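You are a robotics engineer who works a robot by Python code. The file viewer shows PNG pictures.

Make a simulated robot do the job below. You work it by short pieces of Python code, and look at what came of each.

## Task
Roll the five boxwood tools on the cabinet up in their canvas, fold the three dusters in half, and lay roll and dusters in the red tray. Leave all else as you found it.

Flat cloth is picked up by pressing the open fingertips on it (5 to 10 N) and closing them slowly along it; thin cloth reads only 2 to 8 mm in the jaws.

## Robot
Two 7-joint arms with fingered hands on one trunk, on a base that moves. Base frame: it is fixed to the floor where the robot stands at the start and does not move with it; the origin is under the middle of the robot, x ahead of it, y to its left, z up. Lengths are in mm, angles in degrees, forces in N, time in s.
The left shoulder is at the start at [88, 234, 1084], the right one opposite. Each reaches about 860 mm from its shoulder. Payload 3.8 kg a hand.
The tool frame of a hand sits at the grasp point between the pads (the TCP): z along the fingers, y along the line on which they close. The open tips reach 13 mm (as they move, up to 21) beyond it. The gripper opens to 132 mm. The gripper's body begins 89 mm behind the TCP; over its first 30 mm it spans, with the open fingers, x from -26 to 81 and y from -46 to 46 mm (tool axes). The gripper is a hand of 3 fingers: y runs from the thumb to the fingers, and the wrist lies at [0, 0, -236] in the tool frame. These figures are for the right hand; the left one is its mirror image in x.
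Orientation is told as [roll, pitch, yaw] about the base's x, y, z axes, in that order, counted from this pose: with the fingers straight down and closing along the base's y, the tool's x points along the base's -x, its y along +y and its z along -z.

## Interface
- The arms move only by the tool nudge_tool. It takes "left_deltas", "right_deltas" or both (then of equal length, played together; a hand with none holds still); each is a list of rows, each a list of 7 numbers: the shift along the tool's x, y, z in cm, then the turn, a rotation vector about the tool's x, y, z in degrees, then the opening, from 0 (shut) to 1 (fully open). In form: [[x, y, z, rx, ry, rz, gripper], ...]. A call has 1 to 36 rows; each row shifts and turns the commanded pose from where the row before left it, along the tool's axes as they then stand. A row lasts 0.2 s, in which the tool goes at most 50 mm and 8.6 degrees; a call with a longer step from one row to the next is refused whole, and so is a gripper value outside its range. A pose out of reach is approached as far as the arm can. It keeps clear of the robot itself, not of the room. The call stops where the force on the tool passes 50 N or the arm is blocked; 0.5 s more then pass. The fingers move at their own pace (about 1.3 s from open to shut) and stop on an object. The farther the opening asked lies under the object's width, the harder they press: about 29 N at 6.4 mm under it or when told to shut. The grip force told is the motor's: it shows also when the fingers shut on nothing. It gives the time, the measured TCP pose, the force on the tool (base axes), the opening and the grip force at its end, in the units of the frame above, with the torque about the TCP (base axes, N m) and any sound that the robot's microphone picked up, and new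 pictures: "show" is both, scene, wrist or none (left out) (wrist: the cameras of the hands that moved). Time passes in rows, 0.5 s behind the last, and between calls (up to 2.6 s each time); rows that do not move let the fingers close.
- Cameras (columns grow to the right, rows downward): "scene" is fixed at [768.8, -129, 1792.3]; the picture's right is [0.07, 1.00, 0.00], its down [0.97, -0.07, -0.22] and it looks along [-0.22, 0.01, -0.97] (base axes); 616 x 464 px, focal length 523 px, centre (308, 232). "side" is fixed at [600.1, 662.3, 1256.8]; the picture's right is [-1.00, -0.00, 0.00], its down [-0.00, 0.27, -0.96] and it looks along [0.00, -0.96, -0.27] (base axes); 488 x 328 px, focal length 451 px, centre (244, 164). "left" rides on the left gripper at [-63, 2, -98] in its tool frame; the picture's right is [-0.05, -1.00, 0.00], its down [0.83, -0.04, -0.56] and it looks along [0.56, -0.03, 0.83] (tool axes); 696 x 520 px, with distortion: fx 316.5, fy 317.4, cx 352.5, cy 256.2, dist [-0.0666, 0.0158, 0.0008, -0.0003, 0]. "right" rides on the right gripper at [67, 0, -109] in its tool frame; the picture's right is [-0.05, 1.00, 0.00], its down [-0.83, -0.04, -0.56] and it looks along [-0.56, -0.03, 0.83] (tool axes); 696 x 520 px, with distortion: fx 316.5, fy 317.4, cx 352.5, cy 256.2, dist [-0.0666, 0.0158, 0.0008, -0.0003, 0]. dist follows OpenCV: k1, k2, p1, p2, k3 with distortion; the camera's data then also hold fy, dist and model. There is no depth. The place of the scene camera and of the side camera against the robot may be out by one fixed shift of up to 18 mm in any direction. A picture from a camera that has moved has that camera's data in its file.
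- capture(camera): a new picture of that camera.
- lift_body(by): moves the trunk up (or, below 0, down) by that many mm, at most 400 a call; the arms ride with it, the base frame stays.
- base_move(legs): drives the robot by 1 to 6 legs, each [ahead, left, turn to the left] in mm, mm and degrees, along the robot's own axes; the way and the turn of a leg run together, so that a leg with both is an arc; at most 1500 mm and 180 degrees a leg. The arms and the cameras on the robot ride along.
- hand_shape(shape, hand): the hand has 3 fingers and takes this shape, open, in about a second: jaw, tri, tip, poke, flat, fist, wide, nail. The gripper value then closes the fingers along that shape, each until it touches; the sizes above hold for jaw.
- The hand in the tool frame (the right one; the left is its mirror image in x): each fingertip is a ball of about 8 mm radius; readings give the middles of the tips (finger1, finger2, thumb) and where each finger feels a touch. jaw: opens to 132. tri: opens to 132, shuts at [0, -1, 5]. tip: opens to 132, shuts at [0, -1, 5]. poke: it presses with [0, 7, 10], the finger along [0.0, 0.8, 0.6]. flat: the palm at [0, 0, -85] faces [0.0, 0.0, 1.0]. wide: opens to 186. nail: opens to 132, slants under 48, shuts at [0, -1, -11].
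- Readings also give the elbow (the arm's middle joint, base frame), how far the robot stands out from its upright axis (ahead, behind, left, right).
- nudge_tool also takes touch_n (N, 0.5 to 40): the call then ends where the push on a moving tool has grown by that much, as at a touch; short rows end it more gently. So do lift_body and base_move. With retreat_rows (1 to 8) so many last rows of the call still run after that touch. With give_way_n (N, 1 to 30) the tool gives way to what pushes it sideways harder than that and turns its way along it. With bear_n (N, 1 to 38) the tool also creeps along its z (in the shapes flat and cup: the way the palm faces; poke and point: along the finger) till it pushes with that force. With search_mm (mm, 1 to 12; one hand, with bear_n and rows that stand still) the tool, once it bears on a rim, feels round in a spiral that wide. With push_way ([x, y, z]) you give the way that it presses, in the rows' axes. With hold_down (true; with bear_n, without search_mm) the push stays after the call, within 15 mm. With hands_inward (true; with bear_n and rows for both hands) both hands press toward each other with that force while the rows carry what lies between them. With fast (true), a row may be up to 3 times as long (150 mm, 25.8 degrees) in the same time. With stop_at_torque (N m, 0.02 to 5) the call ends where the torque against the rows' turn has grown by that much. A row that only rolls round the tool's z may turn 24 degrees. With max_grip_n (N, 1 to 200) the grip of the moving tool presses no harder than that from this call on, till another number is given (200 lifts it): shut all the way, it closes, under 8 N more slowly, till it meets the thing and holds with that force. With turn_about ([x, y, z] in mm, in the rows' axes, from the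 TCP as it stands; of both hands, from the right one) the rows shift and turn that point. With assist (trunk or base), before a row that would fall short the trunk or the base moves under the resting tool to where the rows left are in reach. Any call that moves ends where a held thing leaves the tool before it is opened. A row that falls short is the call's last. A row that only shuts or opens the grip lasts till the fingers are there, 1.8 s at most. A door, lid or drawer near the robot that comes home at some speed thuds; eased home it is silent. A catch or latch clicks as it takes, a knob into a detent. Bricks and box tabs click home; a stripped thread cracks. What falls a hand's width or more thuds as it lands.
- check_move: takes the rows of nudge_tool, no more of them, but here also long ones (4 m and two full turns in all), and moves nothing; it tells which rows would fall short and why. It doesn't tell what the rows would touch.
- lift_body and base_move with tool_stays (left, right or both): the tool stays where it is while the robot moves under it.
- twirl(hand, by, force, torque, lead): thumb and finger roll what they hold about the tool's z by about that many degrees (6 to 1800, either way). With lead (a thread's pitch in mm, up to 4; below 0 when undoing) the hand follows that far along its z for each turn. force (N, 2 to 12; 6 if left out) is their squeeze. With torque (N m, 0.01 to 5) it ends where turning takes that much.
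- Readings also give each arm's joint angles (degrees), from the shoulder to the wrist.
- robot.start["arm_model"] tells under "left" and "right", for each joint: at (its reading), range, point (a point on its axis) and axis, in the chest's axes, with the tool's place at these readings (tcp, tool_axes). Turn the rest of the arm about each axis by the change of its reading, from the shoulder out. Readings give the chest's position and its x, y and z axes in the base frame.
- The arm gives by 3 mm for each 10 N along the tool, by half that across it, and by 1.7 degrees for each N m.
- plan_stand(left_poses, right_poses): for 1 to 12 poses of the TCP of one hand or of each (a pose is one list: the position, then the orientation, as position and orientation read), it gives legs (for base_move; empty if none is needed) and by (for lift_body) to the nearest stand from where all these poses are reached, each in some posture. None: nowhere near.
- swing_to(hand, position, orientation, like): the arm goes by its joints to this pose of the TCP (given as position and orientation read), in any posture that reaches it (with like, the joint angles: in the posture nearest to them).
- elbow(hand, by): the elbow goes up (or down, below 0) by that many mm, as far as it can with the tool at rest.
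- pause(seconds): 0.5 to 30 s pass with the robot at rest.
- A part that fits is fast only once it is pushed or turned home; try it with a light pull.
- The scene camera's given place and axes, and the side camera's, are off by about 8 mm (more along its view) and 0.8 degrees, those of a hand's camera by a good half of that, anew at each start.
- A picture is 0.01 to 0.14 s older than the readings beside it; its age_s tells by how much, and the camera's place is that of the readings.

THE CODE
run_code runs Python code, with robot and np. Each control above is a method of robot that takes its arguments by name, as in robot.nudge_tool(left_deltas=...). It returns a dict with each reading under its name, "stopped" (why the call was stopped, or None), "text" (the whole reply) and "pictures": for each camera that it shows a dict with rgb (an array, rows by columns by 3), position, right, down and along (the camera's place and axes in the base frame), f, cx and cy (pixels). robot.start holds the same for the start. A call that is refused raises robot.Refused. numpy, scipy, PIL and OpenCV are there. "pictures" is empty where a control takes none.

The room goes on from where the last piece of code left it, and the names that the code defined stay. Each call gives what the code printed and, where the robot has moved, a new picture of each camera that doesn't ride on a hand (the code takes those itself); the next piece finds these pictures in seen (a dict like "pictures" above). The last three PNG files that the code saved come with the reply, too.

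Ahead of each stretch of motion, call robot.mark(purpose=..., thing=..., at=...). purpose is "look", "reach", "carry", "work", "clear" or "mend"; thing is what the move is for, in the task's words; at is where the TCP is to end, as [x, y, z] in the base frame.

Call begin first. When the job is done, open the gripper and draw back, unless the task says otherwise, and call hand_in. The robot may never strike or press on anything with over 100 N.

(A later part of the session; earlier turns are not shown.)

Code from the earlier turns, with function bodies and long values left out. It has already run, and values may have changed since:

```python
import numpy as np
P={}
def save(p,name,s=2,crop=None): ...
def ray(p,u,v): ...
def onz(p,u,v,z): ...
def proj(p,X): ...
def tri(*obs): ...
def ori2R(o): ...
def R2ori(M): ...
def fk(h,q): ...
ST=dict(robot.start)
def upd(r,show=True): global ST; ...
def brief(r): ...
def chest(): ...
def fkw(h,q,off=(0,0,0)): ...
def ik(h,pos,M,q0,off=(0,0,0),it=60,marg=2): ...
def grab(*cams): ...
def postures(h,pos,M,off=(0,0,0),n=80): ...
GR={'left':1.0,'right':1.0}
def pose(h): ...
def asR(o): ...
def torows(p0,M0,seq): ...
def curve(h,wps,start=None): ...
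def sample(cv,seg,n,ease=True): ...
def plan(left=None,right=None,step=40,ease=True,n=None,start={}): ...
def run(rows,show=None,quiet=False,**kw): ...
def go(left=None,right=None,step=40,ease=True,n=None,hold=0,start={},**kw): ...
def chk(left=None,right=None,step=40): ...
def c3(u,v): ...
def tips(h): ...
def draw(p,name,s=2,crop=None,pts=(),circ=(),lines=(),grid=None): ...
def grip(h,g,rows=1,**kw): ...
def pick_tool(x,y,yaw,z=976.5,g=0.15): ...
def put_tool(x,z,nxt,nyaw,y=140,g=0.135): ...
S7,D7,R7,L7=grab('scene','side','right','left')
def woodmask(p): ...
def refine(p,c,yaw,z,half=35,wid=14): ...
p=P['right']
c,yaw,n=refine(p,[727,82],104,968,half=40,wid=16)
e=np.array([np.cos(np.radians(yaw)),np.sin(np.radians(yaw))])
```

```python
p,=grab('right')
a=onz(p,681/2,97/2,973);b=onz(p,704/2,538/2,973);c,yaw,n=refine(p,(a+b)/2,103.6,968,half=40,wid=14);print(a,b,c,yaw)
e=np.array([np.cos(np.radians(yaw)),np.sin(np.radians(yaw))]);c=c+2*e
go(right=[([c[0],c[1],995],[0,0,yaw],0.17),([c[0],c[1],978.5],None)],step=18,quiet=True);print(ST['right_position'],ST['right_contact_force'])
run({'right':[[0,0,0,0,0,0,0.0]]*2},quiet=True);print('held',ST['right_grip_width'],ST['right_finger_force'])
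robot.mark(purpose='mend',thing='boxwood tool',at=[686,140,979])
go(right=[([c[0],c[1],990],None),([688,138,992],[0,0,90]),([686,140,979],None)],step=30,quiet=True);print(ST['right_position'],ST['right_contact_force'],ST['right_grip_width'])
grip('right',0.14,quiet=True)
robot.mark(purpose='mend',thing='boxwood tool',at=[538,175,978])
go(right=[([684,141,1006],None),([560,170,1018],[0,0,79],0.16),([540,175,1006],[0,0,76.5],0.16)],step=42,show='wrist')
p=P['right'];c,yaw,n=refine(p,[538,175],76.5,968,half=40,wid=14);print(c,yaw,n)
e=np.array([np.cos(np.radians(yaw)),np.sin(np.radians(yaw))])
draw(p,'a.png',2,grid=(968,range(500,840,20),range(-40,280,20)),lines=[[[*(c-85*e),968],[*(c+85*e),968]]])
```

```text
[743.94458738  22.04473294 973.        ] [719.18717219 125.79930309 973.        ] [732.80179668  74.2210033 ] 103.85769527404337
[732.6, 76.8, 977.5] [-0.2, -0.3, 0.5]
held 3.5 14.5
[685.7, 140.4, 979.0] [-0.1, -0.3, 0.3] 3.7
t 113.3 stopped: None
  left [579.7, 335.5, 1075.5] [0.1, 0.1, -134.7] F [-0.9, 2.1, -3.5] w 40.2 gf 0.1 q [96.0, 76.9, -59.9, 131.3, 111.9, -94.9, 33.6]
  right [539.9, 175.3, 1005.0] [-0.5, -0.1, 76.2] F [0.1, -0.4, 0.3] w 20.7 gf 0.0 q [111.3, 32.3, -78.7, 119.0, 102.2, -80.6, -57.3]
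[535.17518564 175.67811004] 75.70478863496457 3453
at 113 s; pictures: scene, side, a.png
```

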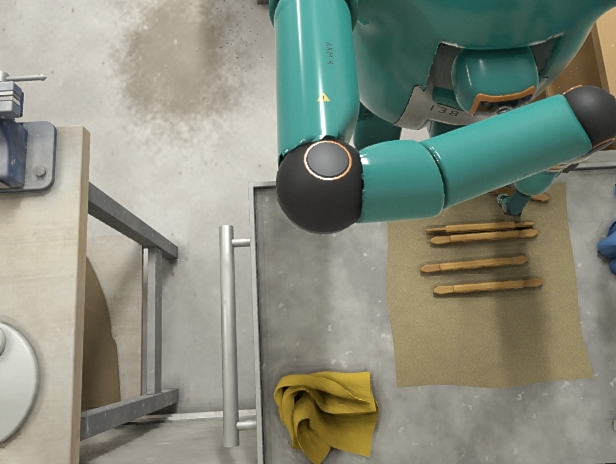

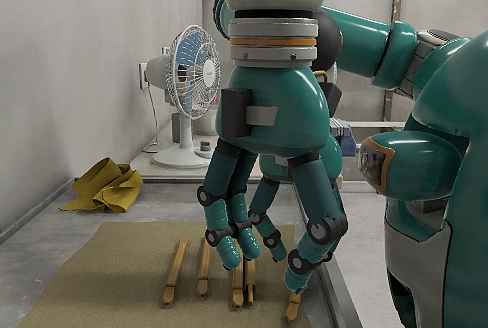

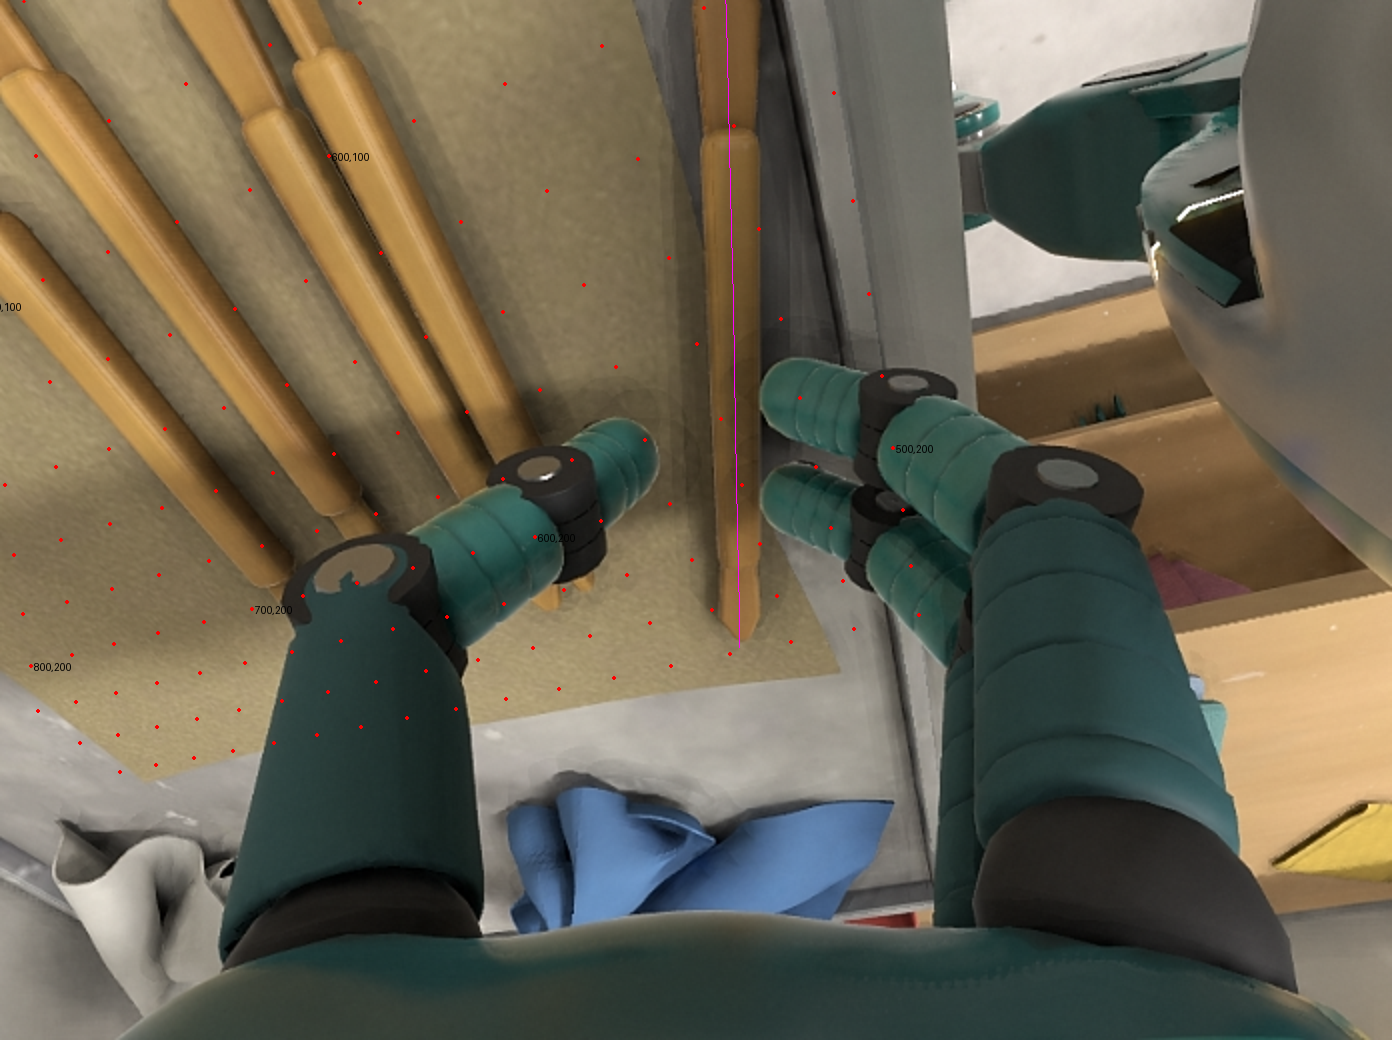

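```python
c=c+1.5*e
go(right=[([c[0]+0.5,c[1],994],[0,0,yaw],0.15),([c[0]+0.5,c[1],978],None)],step=15,quiet=True);print(ST['right_position'],ST['right_contact_force'])
run({'right':[[0,0,0,0,0,0,0.0]]*2},quiet=True);print('held',ST['right_grip_width'],ST['right_finger_force'])
robot.mark(purpose='mend',thing='boxwood tool',at=[630,140,990])
go(right=[([c[0]+2,c[1],1003],None),([622,143,1008],[0,0,89]),([630,140,1000],[0,0,90]),([630,140,990.5],None)],step=32,show='wrist',quiet=True);print(ST['right_position'],ST['right_contact_force'],ST['right_grip_width'])
draw(P['right'],'a.png',1.5)
robot.mark(purpose='work',thing='boxwood tools',at=[643,140,979])
grip('right',0.25,quiet=True)
go(right=[([638,140,992],None,0.93),([640,140,979.5],None,0.93)],step=30,hold=1,show='wrist',quiet=True);print(ST['right_position'],ST['right_contact_force'],ST['right_grip_width'])
draw(P['right'],'b.png',1.5)
```

```text
[536.5, 177.5, 978.2] [0.0, -0.3, 0.5]
held 8.3 14.5
[629.2, 139.6, 989.6] [0.0, -0.4, 0.2] 8.1
[640.0, 139.8, 979.3] [0.0, -0.4, 0.4] 121.2
at 121 s; pictures: scene, side, a.png, b.png
```

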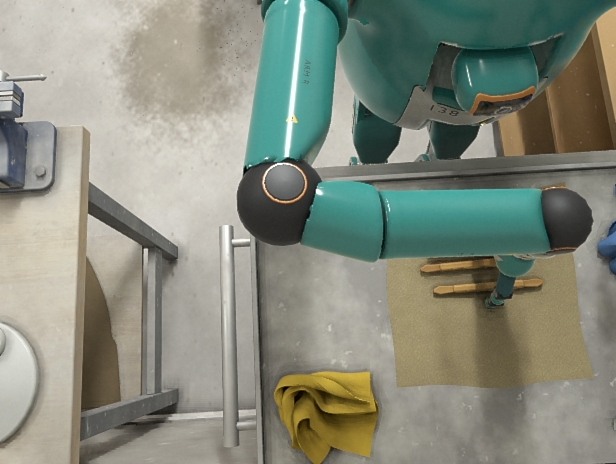

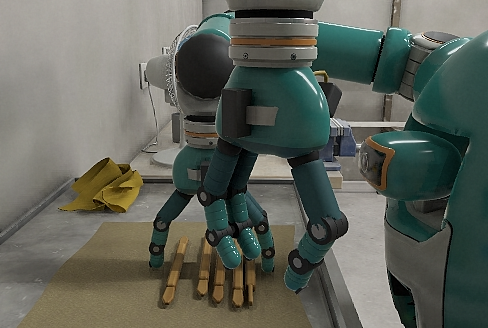

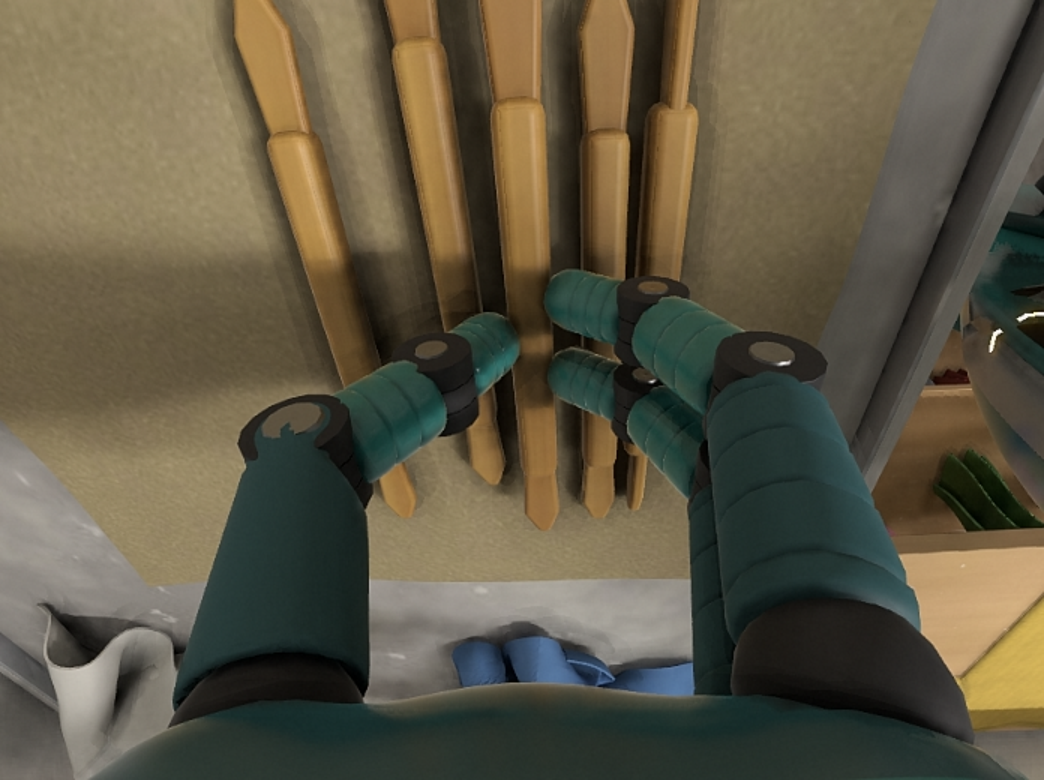

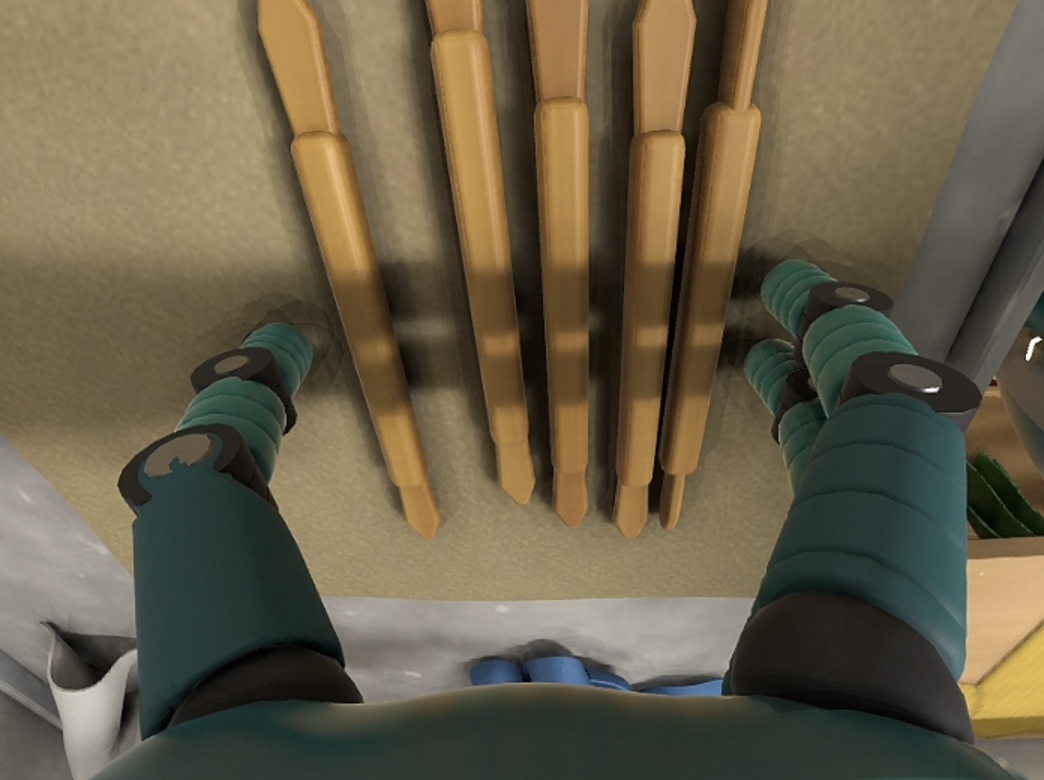

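```python
def fix(p,h):
    q=dict(p);q['position']=np.array(p['position'])+(2.1 if h=='right' else 2.6)*np.array(p['down']);return q
cr=onz(fix(R7,'right'),432/1.5,303/1.5,961.5);cl=onz(fix(L7,'left'),620/1.5,269/1.5,961.5);print(cr,cl)
run({'right':[[0,-0.04,0,0,0,0,g] for g in(0.85,0.76,0.67,0.59,0.52,0.48,0.462)]},quiet=True);print(ST['right_position'],ST['right_grip_width'],ST['right_finger_force'])
dr=np.array([1,1,0])/2**.5;dl=np.array([1,-1,0])/2**.5
tr=cr+dr*(9+28);tl=cl+dl*(9+28);print(tr,tl)
robot.mark(purpose='reach',thing='canvas',at=[tr[0],tr[1],977])
p0,_=pose('right')
go(right=[([p0[0],140,990],None,0.53),([630,125,1018],[0,0,80],0.45),([570,50,1025],[0,0,0],0.3),([tr[0],tr[1],1003],[0,0,-45],0.3),([tr[0],tr[1],986],[0,0,-45])],
   left=[([580,334,1074],[0,0,-135],0.3),([578,330,1070],None),([560,290,1035],None),([tl[0],tl[1],1003],[0,0,-135],0.3),([tl[0],tl[1],986],[0,0,-135])],step=42,show='wrist')
draw(fix(P['right'],'right'),'a.png',1.5,circ=[(t,8) for t in tips('right')],pts=[cr])
draw(fix(P['left'],'left'),'b.png',1.5,circ=[(t,8) for t in tips('left')],pts=[cl])
```

```text
[522.04152482  -1.67439227 961.5       ] [522.03726346 287.89852245 961.5       ]
[643.0, 139.3, 979.6] 62.3 0.1
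[548.20447573  24.48855863 961.5       ] [548.20021436 261.73557155 961.5       ]
t 128.9 stopped: None
  left [548.2, 261.2, 985.8] [-0.2, -0.2, -135.2] F [-0.9, 1.7, -3.3] w 40.2 gf 0.1 q [92.3, 60.0, -69.8, 137.4, 97.2, -87.2, 52.2]
  right [549.2, 24.8, 985.6] [0.1, -0.1, -44.9] F [-0.2, -0.3, 0.2] w 39.6 gf 0.1 q [110.9, 61.0, -90.5, 137.0, 100.6, -72.1, 50.8]
at 129 s; pictures: scene, side, a.png, b.png
```

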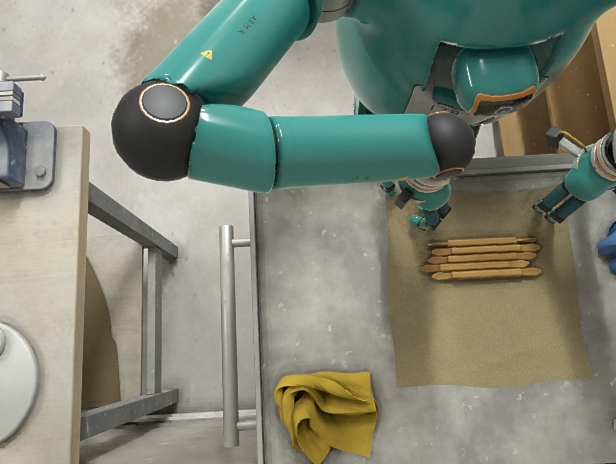

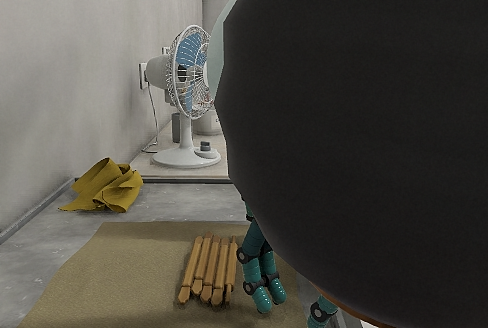

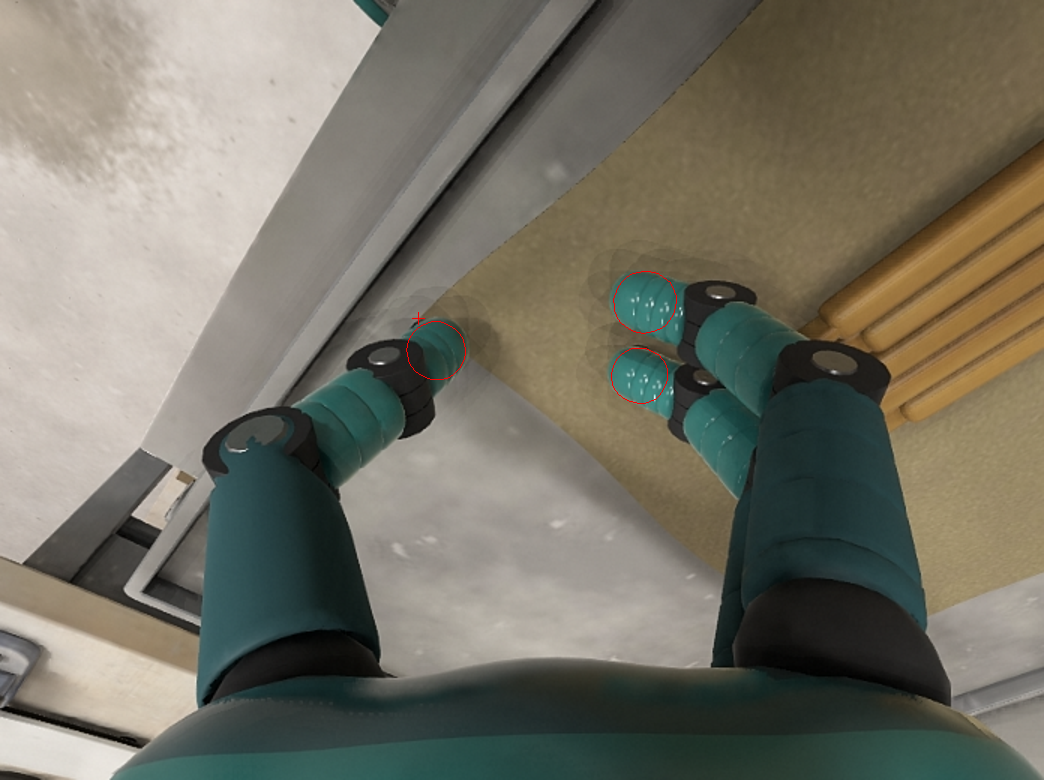

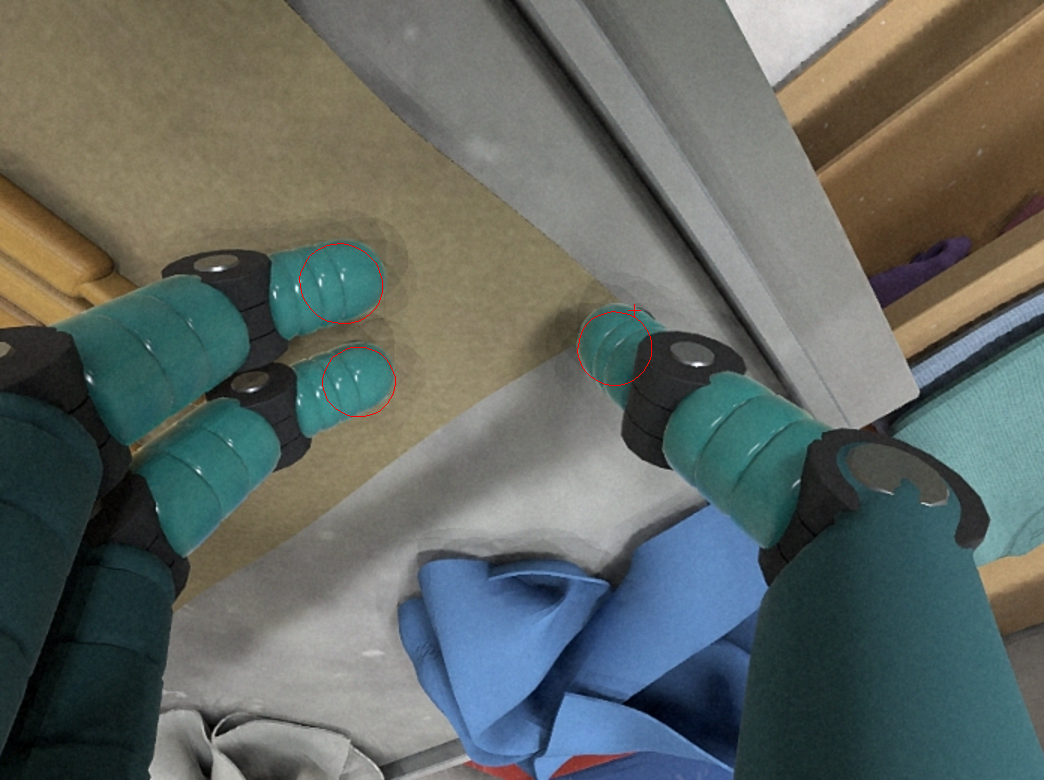

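```python
def pinch_rows(g0,down=6,n=8,keep=1.0,pre=3,post=2):
    rows=[[0,0,down/20,0,0,0,g0]]*2+[[0,0,0,0,0,0,g0]]*pre
    for i in range(n): rows.append([0,keep*g0*132/2/10/n,0,0,0,0,g0*(1-(i+1)/n)])
    return rows+[[0,0,0,0,0,0,0]]*post
robot.mark(purpose='work',thing='canvas',at=[563,39,975])
rw=pinch_rows(0.3)
r=run({'left':rw,'right':rw},bear_n=6,max_grip_n=200,show='both');print(r['text'])
draw(fix(P['right'],'right'),'a.png',1.5);draw(fix(P['left'],'left'),'b.png',1.5)
```

```text
t 132.3 stopped: None
  left [561.4, 247.2, 967.3] [-0.1, -0.3, -135.2] F [-1.9, 2.4, 5.3] w 3.7 gf 29.3 q [90.7, 56.4, -71.8, 133.8, 93.4, -86.6, 51.5]
  right [562.3, 38.7, 972.6] [0.1, -0.2, -45.0] F [-0.5, -0.8, 5.4] w 6.2 gf 29.3 q [109.3, 57.2, -91.1, 133.4, 98.4, -71.7, 50.9]
time: 132.3
left_position: [561.4, 247.2, 967.3]
left_orientation: [-0.1, -0.3, -135.2]
left_contact_force: [-1.9, 2.4, 5.3]
left_mean force: [-2.1, 2.56, 4.59]
left_torque: [-0.36, -0.06, 0.04]
left_grip_width: 3.7
left_finger_force: 29.3
left_shape: jaw
left_fingertips: [[-11.9, 0.7, 0.3], [11.2, -2.2, -0.8], [0.1, 0.5, -1.2]]
left_joint angles: [90.7, 56.4, -71.8, 133.8, 93.4, -86.6, 51.5]
left_elbow: [568.0, 546.0, 1218.1]
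right_position: [562.3, 38.7, 972.6]
right_orientation: [0.1, -0.2, -45.0]
right_contact_force: [-0.5, -0.8, 5.4]
right_mean force: [-0.81, -0.8, 4.64]
right_torque: [-0.01, -0.08, -0.05]
right_grip_width: 6.2
right_finger_force: 29.3
right_shape: jaw
right_fingertips: [[12.4, 2.1, 0.2], [-11.3, 5.2, 2.1], [-0.2, -2.7, 0.5]]
right_joint angles: [109.3, 57.2, -91.1, 133.4, 98.4, -71.7, 50.9]
right_elbow: [561.9, -246.2, 1297.9]
left joints allow a turn about the tool's z of: [220.0, -120.0]
right joints allow a turn about the tool's z of: [120.0, -220.0]
trunk travel left (down, up): [-476.0, 6.0]
robot x, y, heading: [262.9, 141.2, -0.2]
stands out: [370.0, 280.0, 470.0, 460.0]
chest position: [250.0, 139.8, 1179.4]
chest axes: [[0.989, -0.0014, -0.1479], [0.0014, 1.0, 0.0], [0.1479, -0.0003, 0.989]]
at 132 s; pictures: scene, side, a.png, b.png
```

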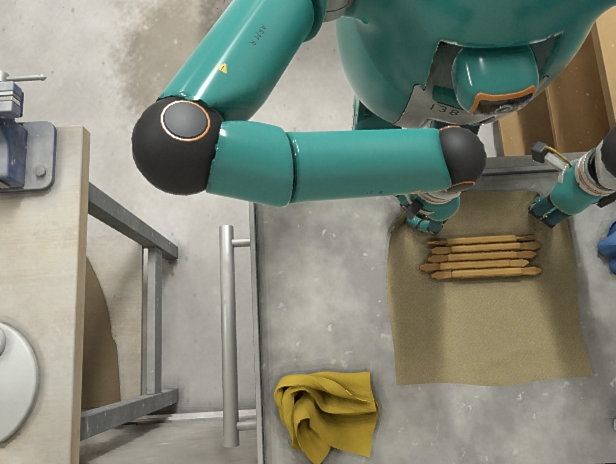

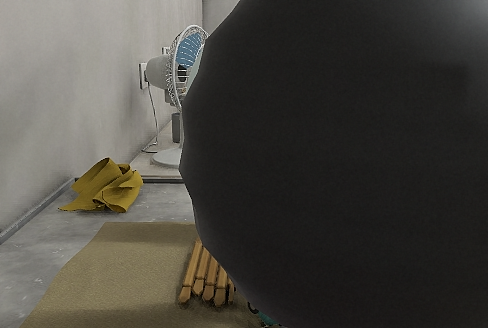

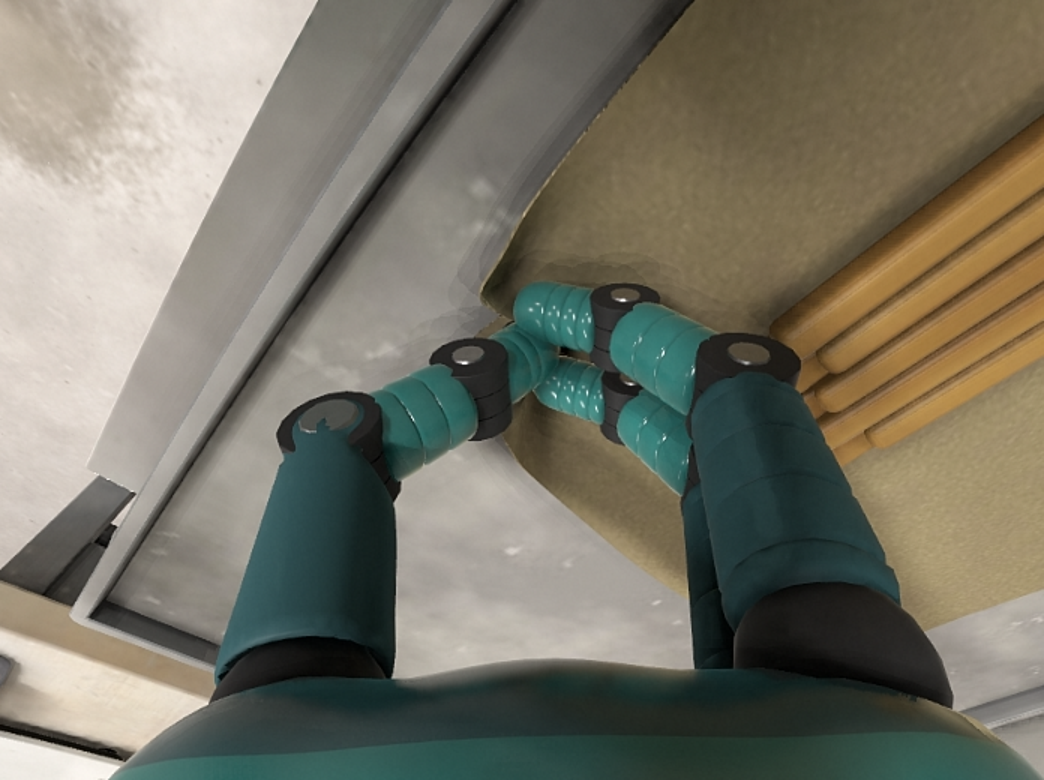

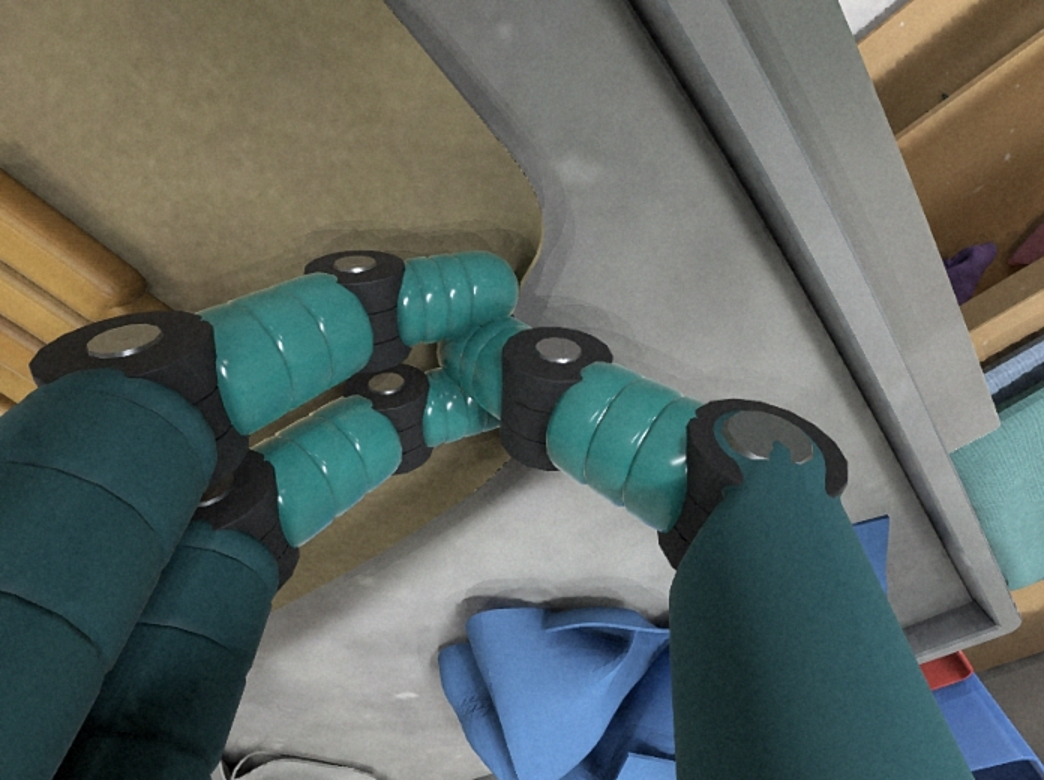

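```python
robot.mark(purpose='work',thing='canvas',at=[590,36,1020])
go(right=[([566,37,995],[0,0,-50]),([588,35,1020],[0,0,-68])],left=[([565,249,992],[0,0,-130]),([587,251,1017],[0,0,-112])],step=20,show='both')
print(ST['left_fingertips'],ST['right_fingertips'])
draw(fix(P['right'],'right'),'a.png',1.5);draw(fix(P['left'],'left'),'b.png',1.5);draw(P['scene'],'c.png',4,(360,150,616,400))
```

```text
t 133.5 stopped: stopped in row 4 (left hand): the held thing left the tool; the commanded pose is now the measured one
  left [565.4, 249.7, 988.5] [0.1, 0.3, -129.5] F [-0.8, 2.0, -3.2] w 0.0 gf 28.8 q [93.0, 57.5, -69.8, 133.4, 96.8, -88.1, 56.5]
  right [566.4, 37.1, 994.1] [-0.1, 0.0, -50.4] F [-0.3, -0.1, 0.0] w 2.3 gf 29.2 q [111.2, 58.8, -89.2, 132.3, 102.6, -73.5, 53.7]
[[-12.7, 0.7, 1.3], [12.2, -2.3, 1.3], [0.0, 1.3, -0.5]] [[12.3, -4.0, -0.5], [-12.8, 7.7, 3.3], [0.5, -0.4, -1.3]]
at 134 s; pictures: scene, side, a.png, b.png, c.png
```

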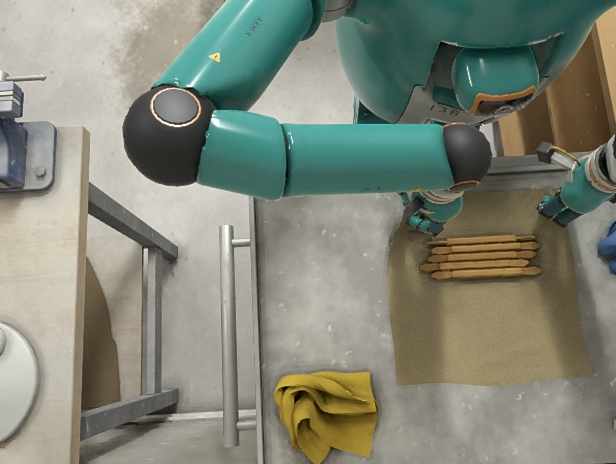

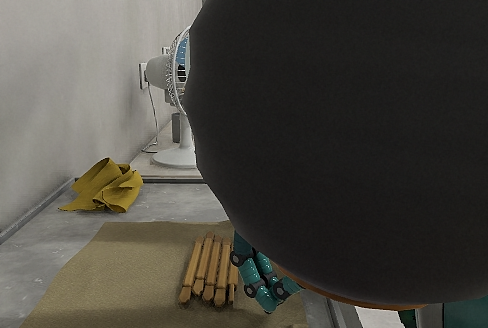

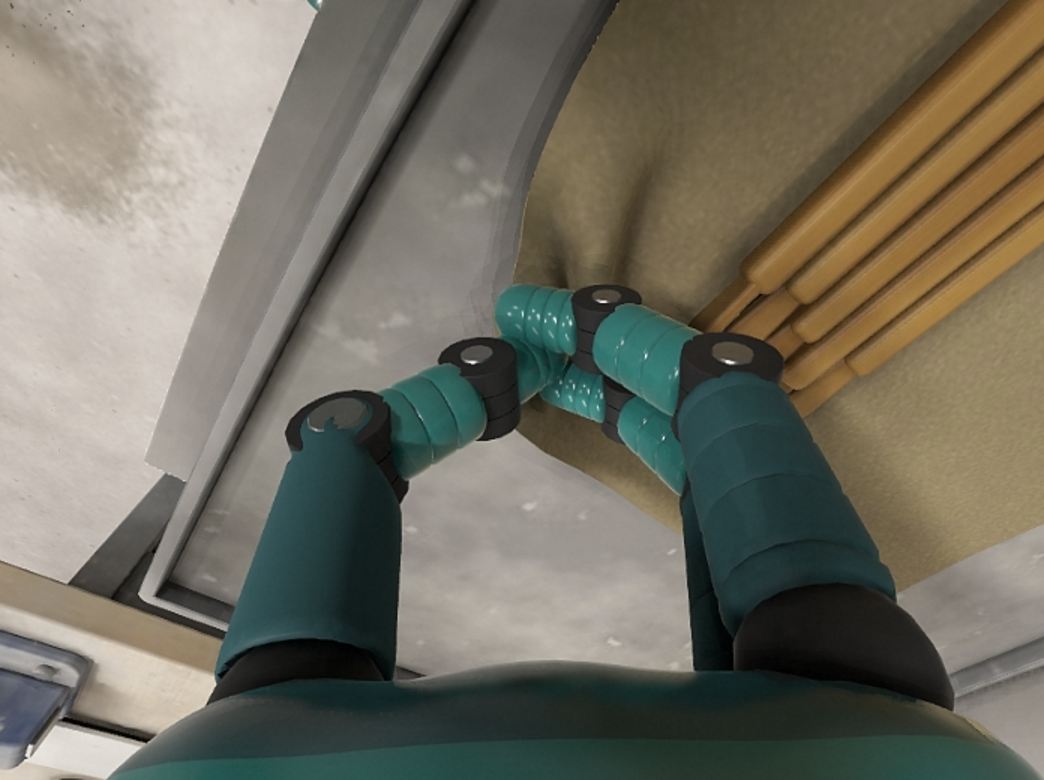

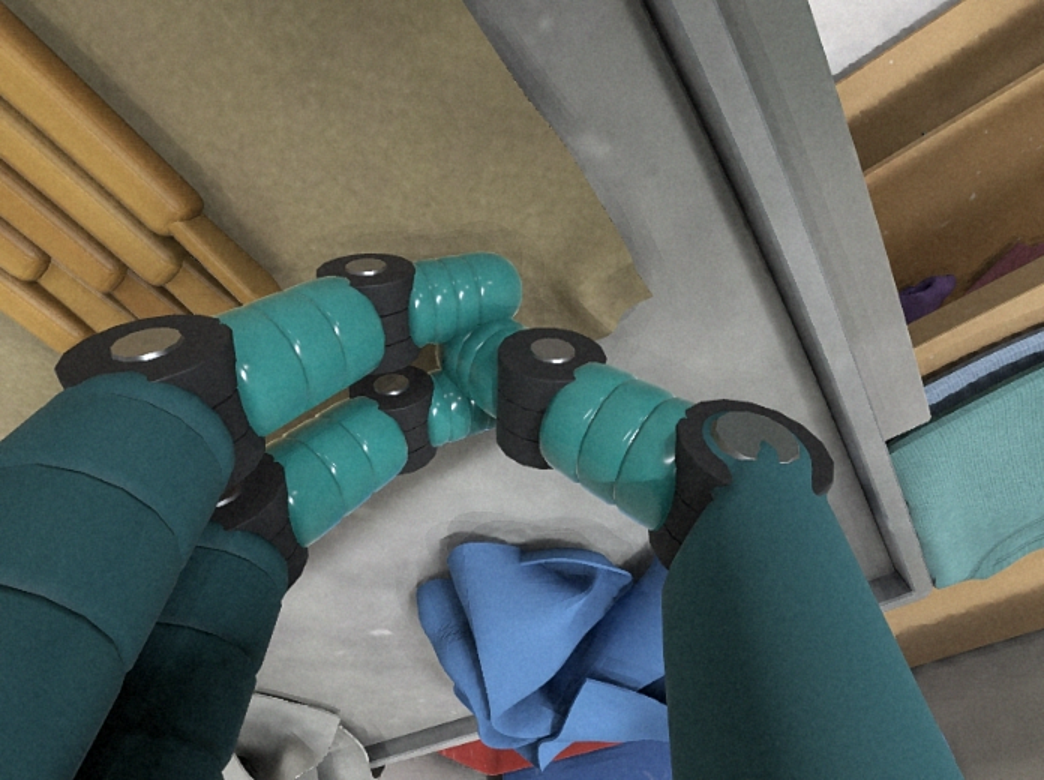

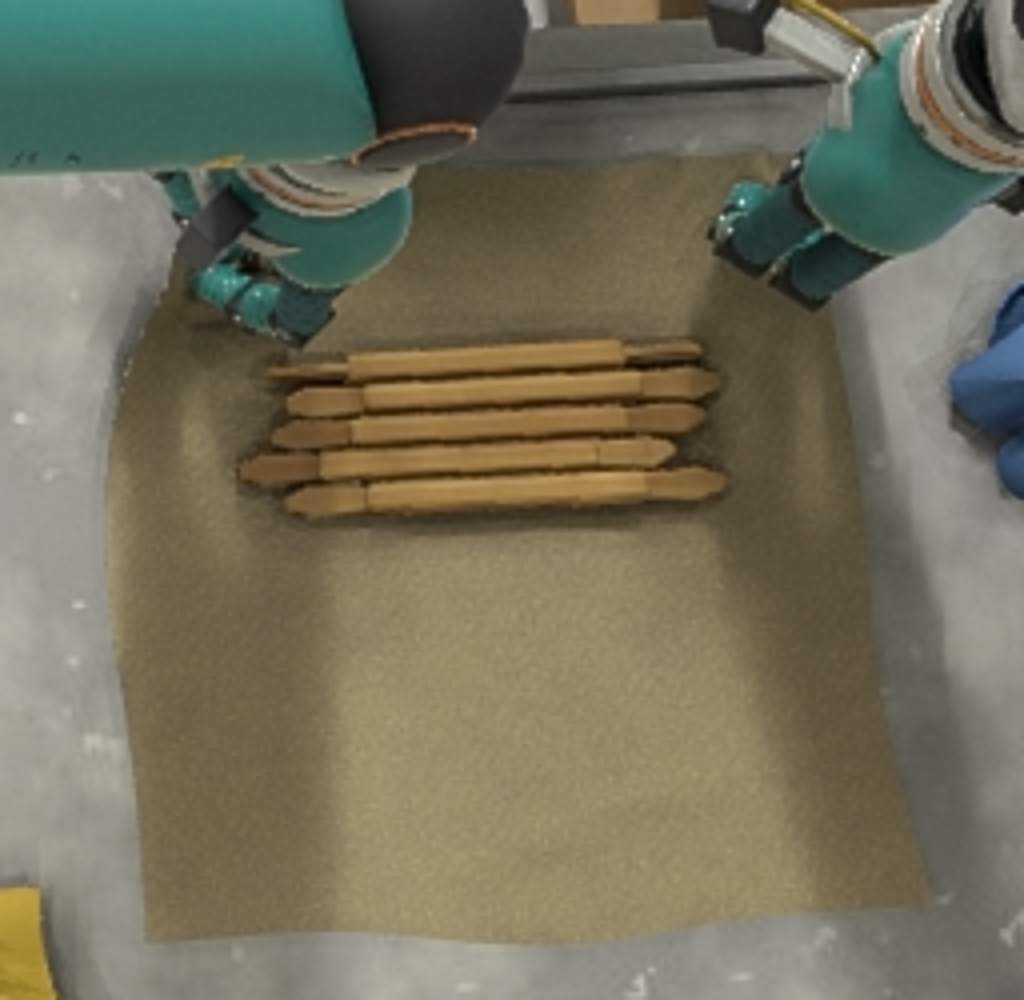

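```python
robot.mark(purpose='mend',thing='canvas',at=[552,257,1010])
go(left=[([553,258,1010],[0,0,-135],0.3)],step=20,quiet=True)
r=robot.hand_shape(shape='tip',hand='left');upd(r,False);GR['left']=1.0;print(r['left_fingertips'],r['left_grip_width'])
grip('left',0.33,quiet=True,show='wrist');print(ST['left_fingertips'],ST['left_grip_width'],ST['right_grip_width'])
p=fix(P['left'],'left');draw(p,'a.png',2,circ=[(t,8) for t in tips('left')],grid=(961.5,range(500,640,20),range(200,340,20)))
draw(p,'b.png',5,(300,100,500,280))
```

```text
[[-12.2, 72.3, 5.8], [12.3, 73.3, 6.0], [0.2, -73.8, 4.8]] 132.0
[[-11.5, 30.6, 4.8], [11.9, 29.2, 5.2], [0.2, -31.1, 4.0]] 43.7 2.1
at 138 s; pictures: scene, side, a.png, b.png
```

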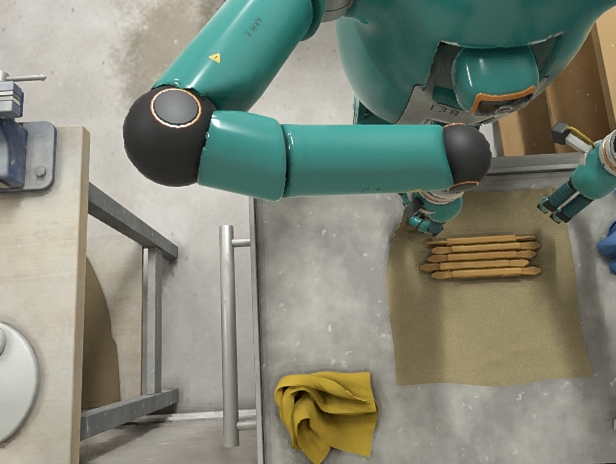

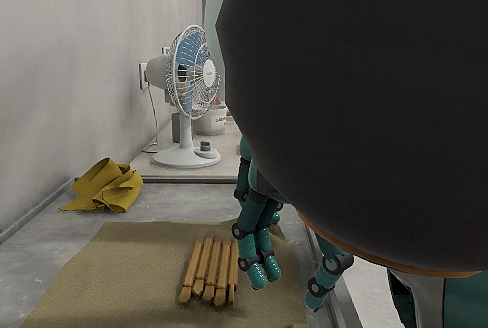

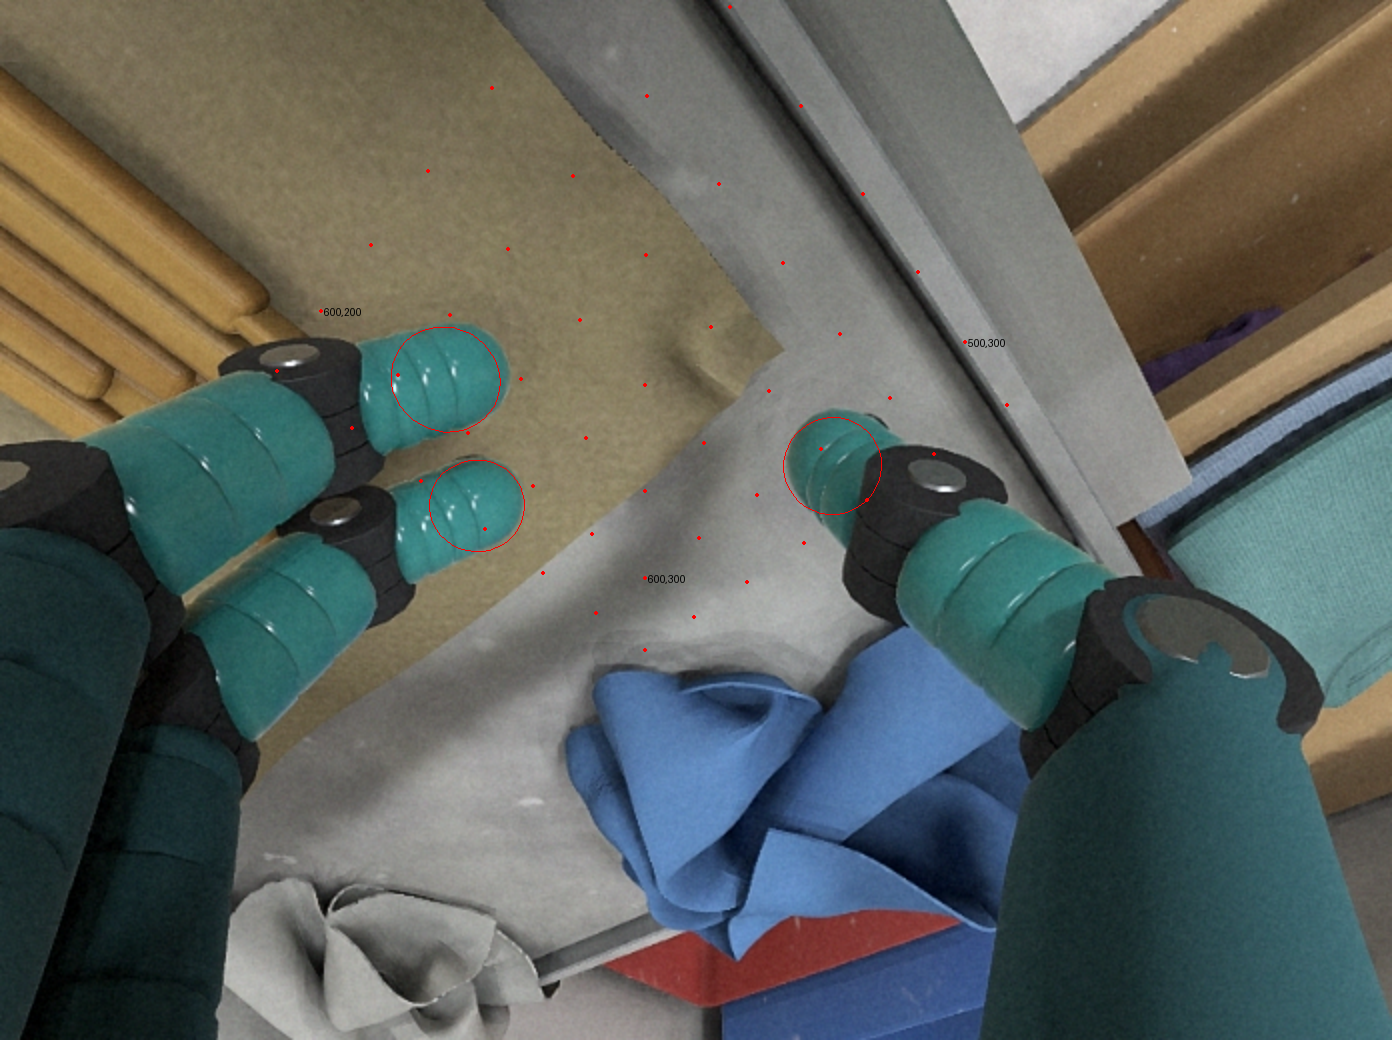

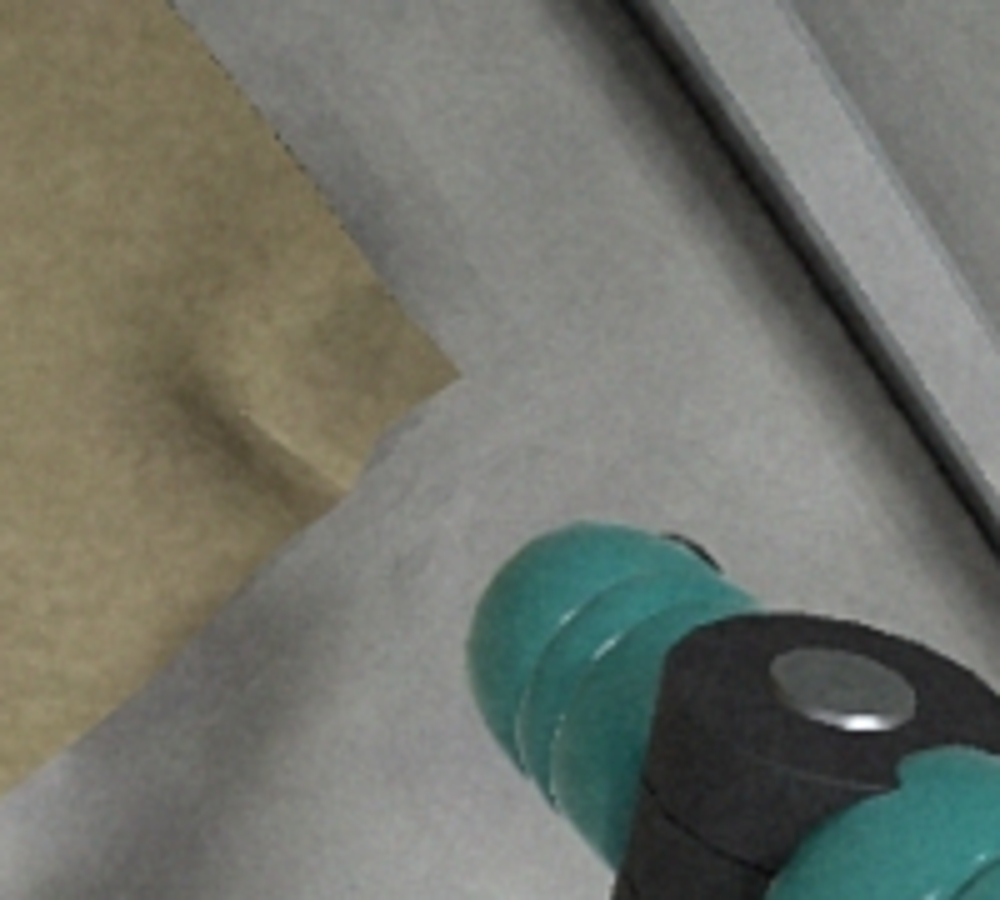

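```python
cl=onz(p,785/2,350/2,961.5);print(cl)
g0=0.43;tl=cl+dl*(6+8+g0*66)
robot.mark(purpose='mend',thing='canvas',at=[tl[0],tl[1],972])
go(left=[([tl[0],tl[1],995],[0,0,-135],g0),([tl[0],tl[1],980],None)],step=18,quiet=True);print(ST['left_position'],ST['left_contact_force'])
rw=pinch_rows(g0,down=4,n=12,keep=0.5)
r=run({'left':rw},bear_n=4,show='wrist');print(r['left_fingertips'],r.get('left_touch'))
draw(fix(P['left'],'left'),'a.png',1.5)
p0,_=pose('left')
go(left=[([p0[0]+2,p0[1],988],None)],step=6,show='wrist');print(ST['left_fingertips'])
draw(fix(P['left'],'left'),'b.png',1.5)
```

```text
[531.23530174 275.15331798 961.5       ]
[561.1, 245.6, 979.9] [-0.9, 2.0, -3.6]
t 143.5 stopped: None
  left [570.9, 235.3, 969.5] [0.0, -0.3, -135.1] F [-1.2, 3.3, 3.8] w 9.2 gf 28.8 q [91.0, 54.0, -71.2, 131.1, 93.5, -87.6, 51.3]
  right [566.1, 37.2, 993.3] [-0.1, 0.0, -50.4] F [-0.4, -0.3, 0.1] w 2.1 gf 28.9 q [111.1, 58.8, -89.3, 132.3, 102.5, -73.4, 53.8]
[[-12.4, 7.0, 2.3], [11.6, 6.5, 1.9], [-0.4, -3.4, -0.1]] None
t 145.3 stopped: None
  left [572.8, 235.2, 985.1] [-0.1, -0.2, -135.0] F [-0.7, 2.0, -3.5] w 3.9 gf 29.2 q [92.6, 54.4, -69.7, 130.5, 96.1, -88.7, 50.8]
  right [566.5, 37.1, 993.4] [-0.1, 0.0, -50.4] F [-0.3, -0.2, 0.0] w 2.1 gf 28.9 q [111.1, 58.8, -89.3, 132.3, 102.5, -73.4, 53.8]
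[[-12.2, 6.7, 3.5], [11.9, 5.6, 2.8], [-0.1, -2.7, -0.1]]
at 145 s; pictures: scene, side, a.png, b.png
```

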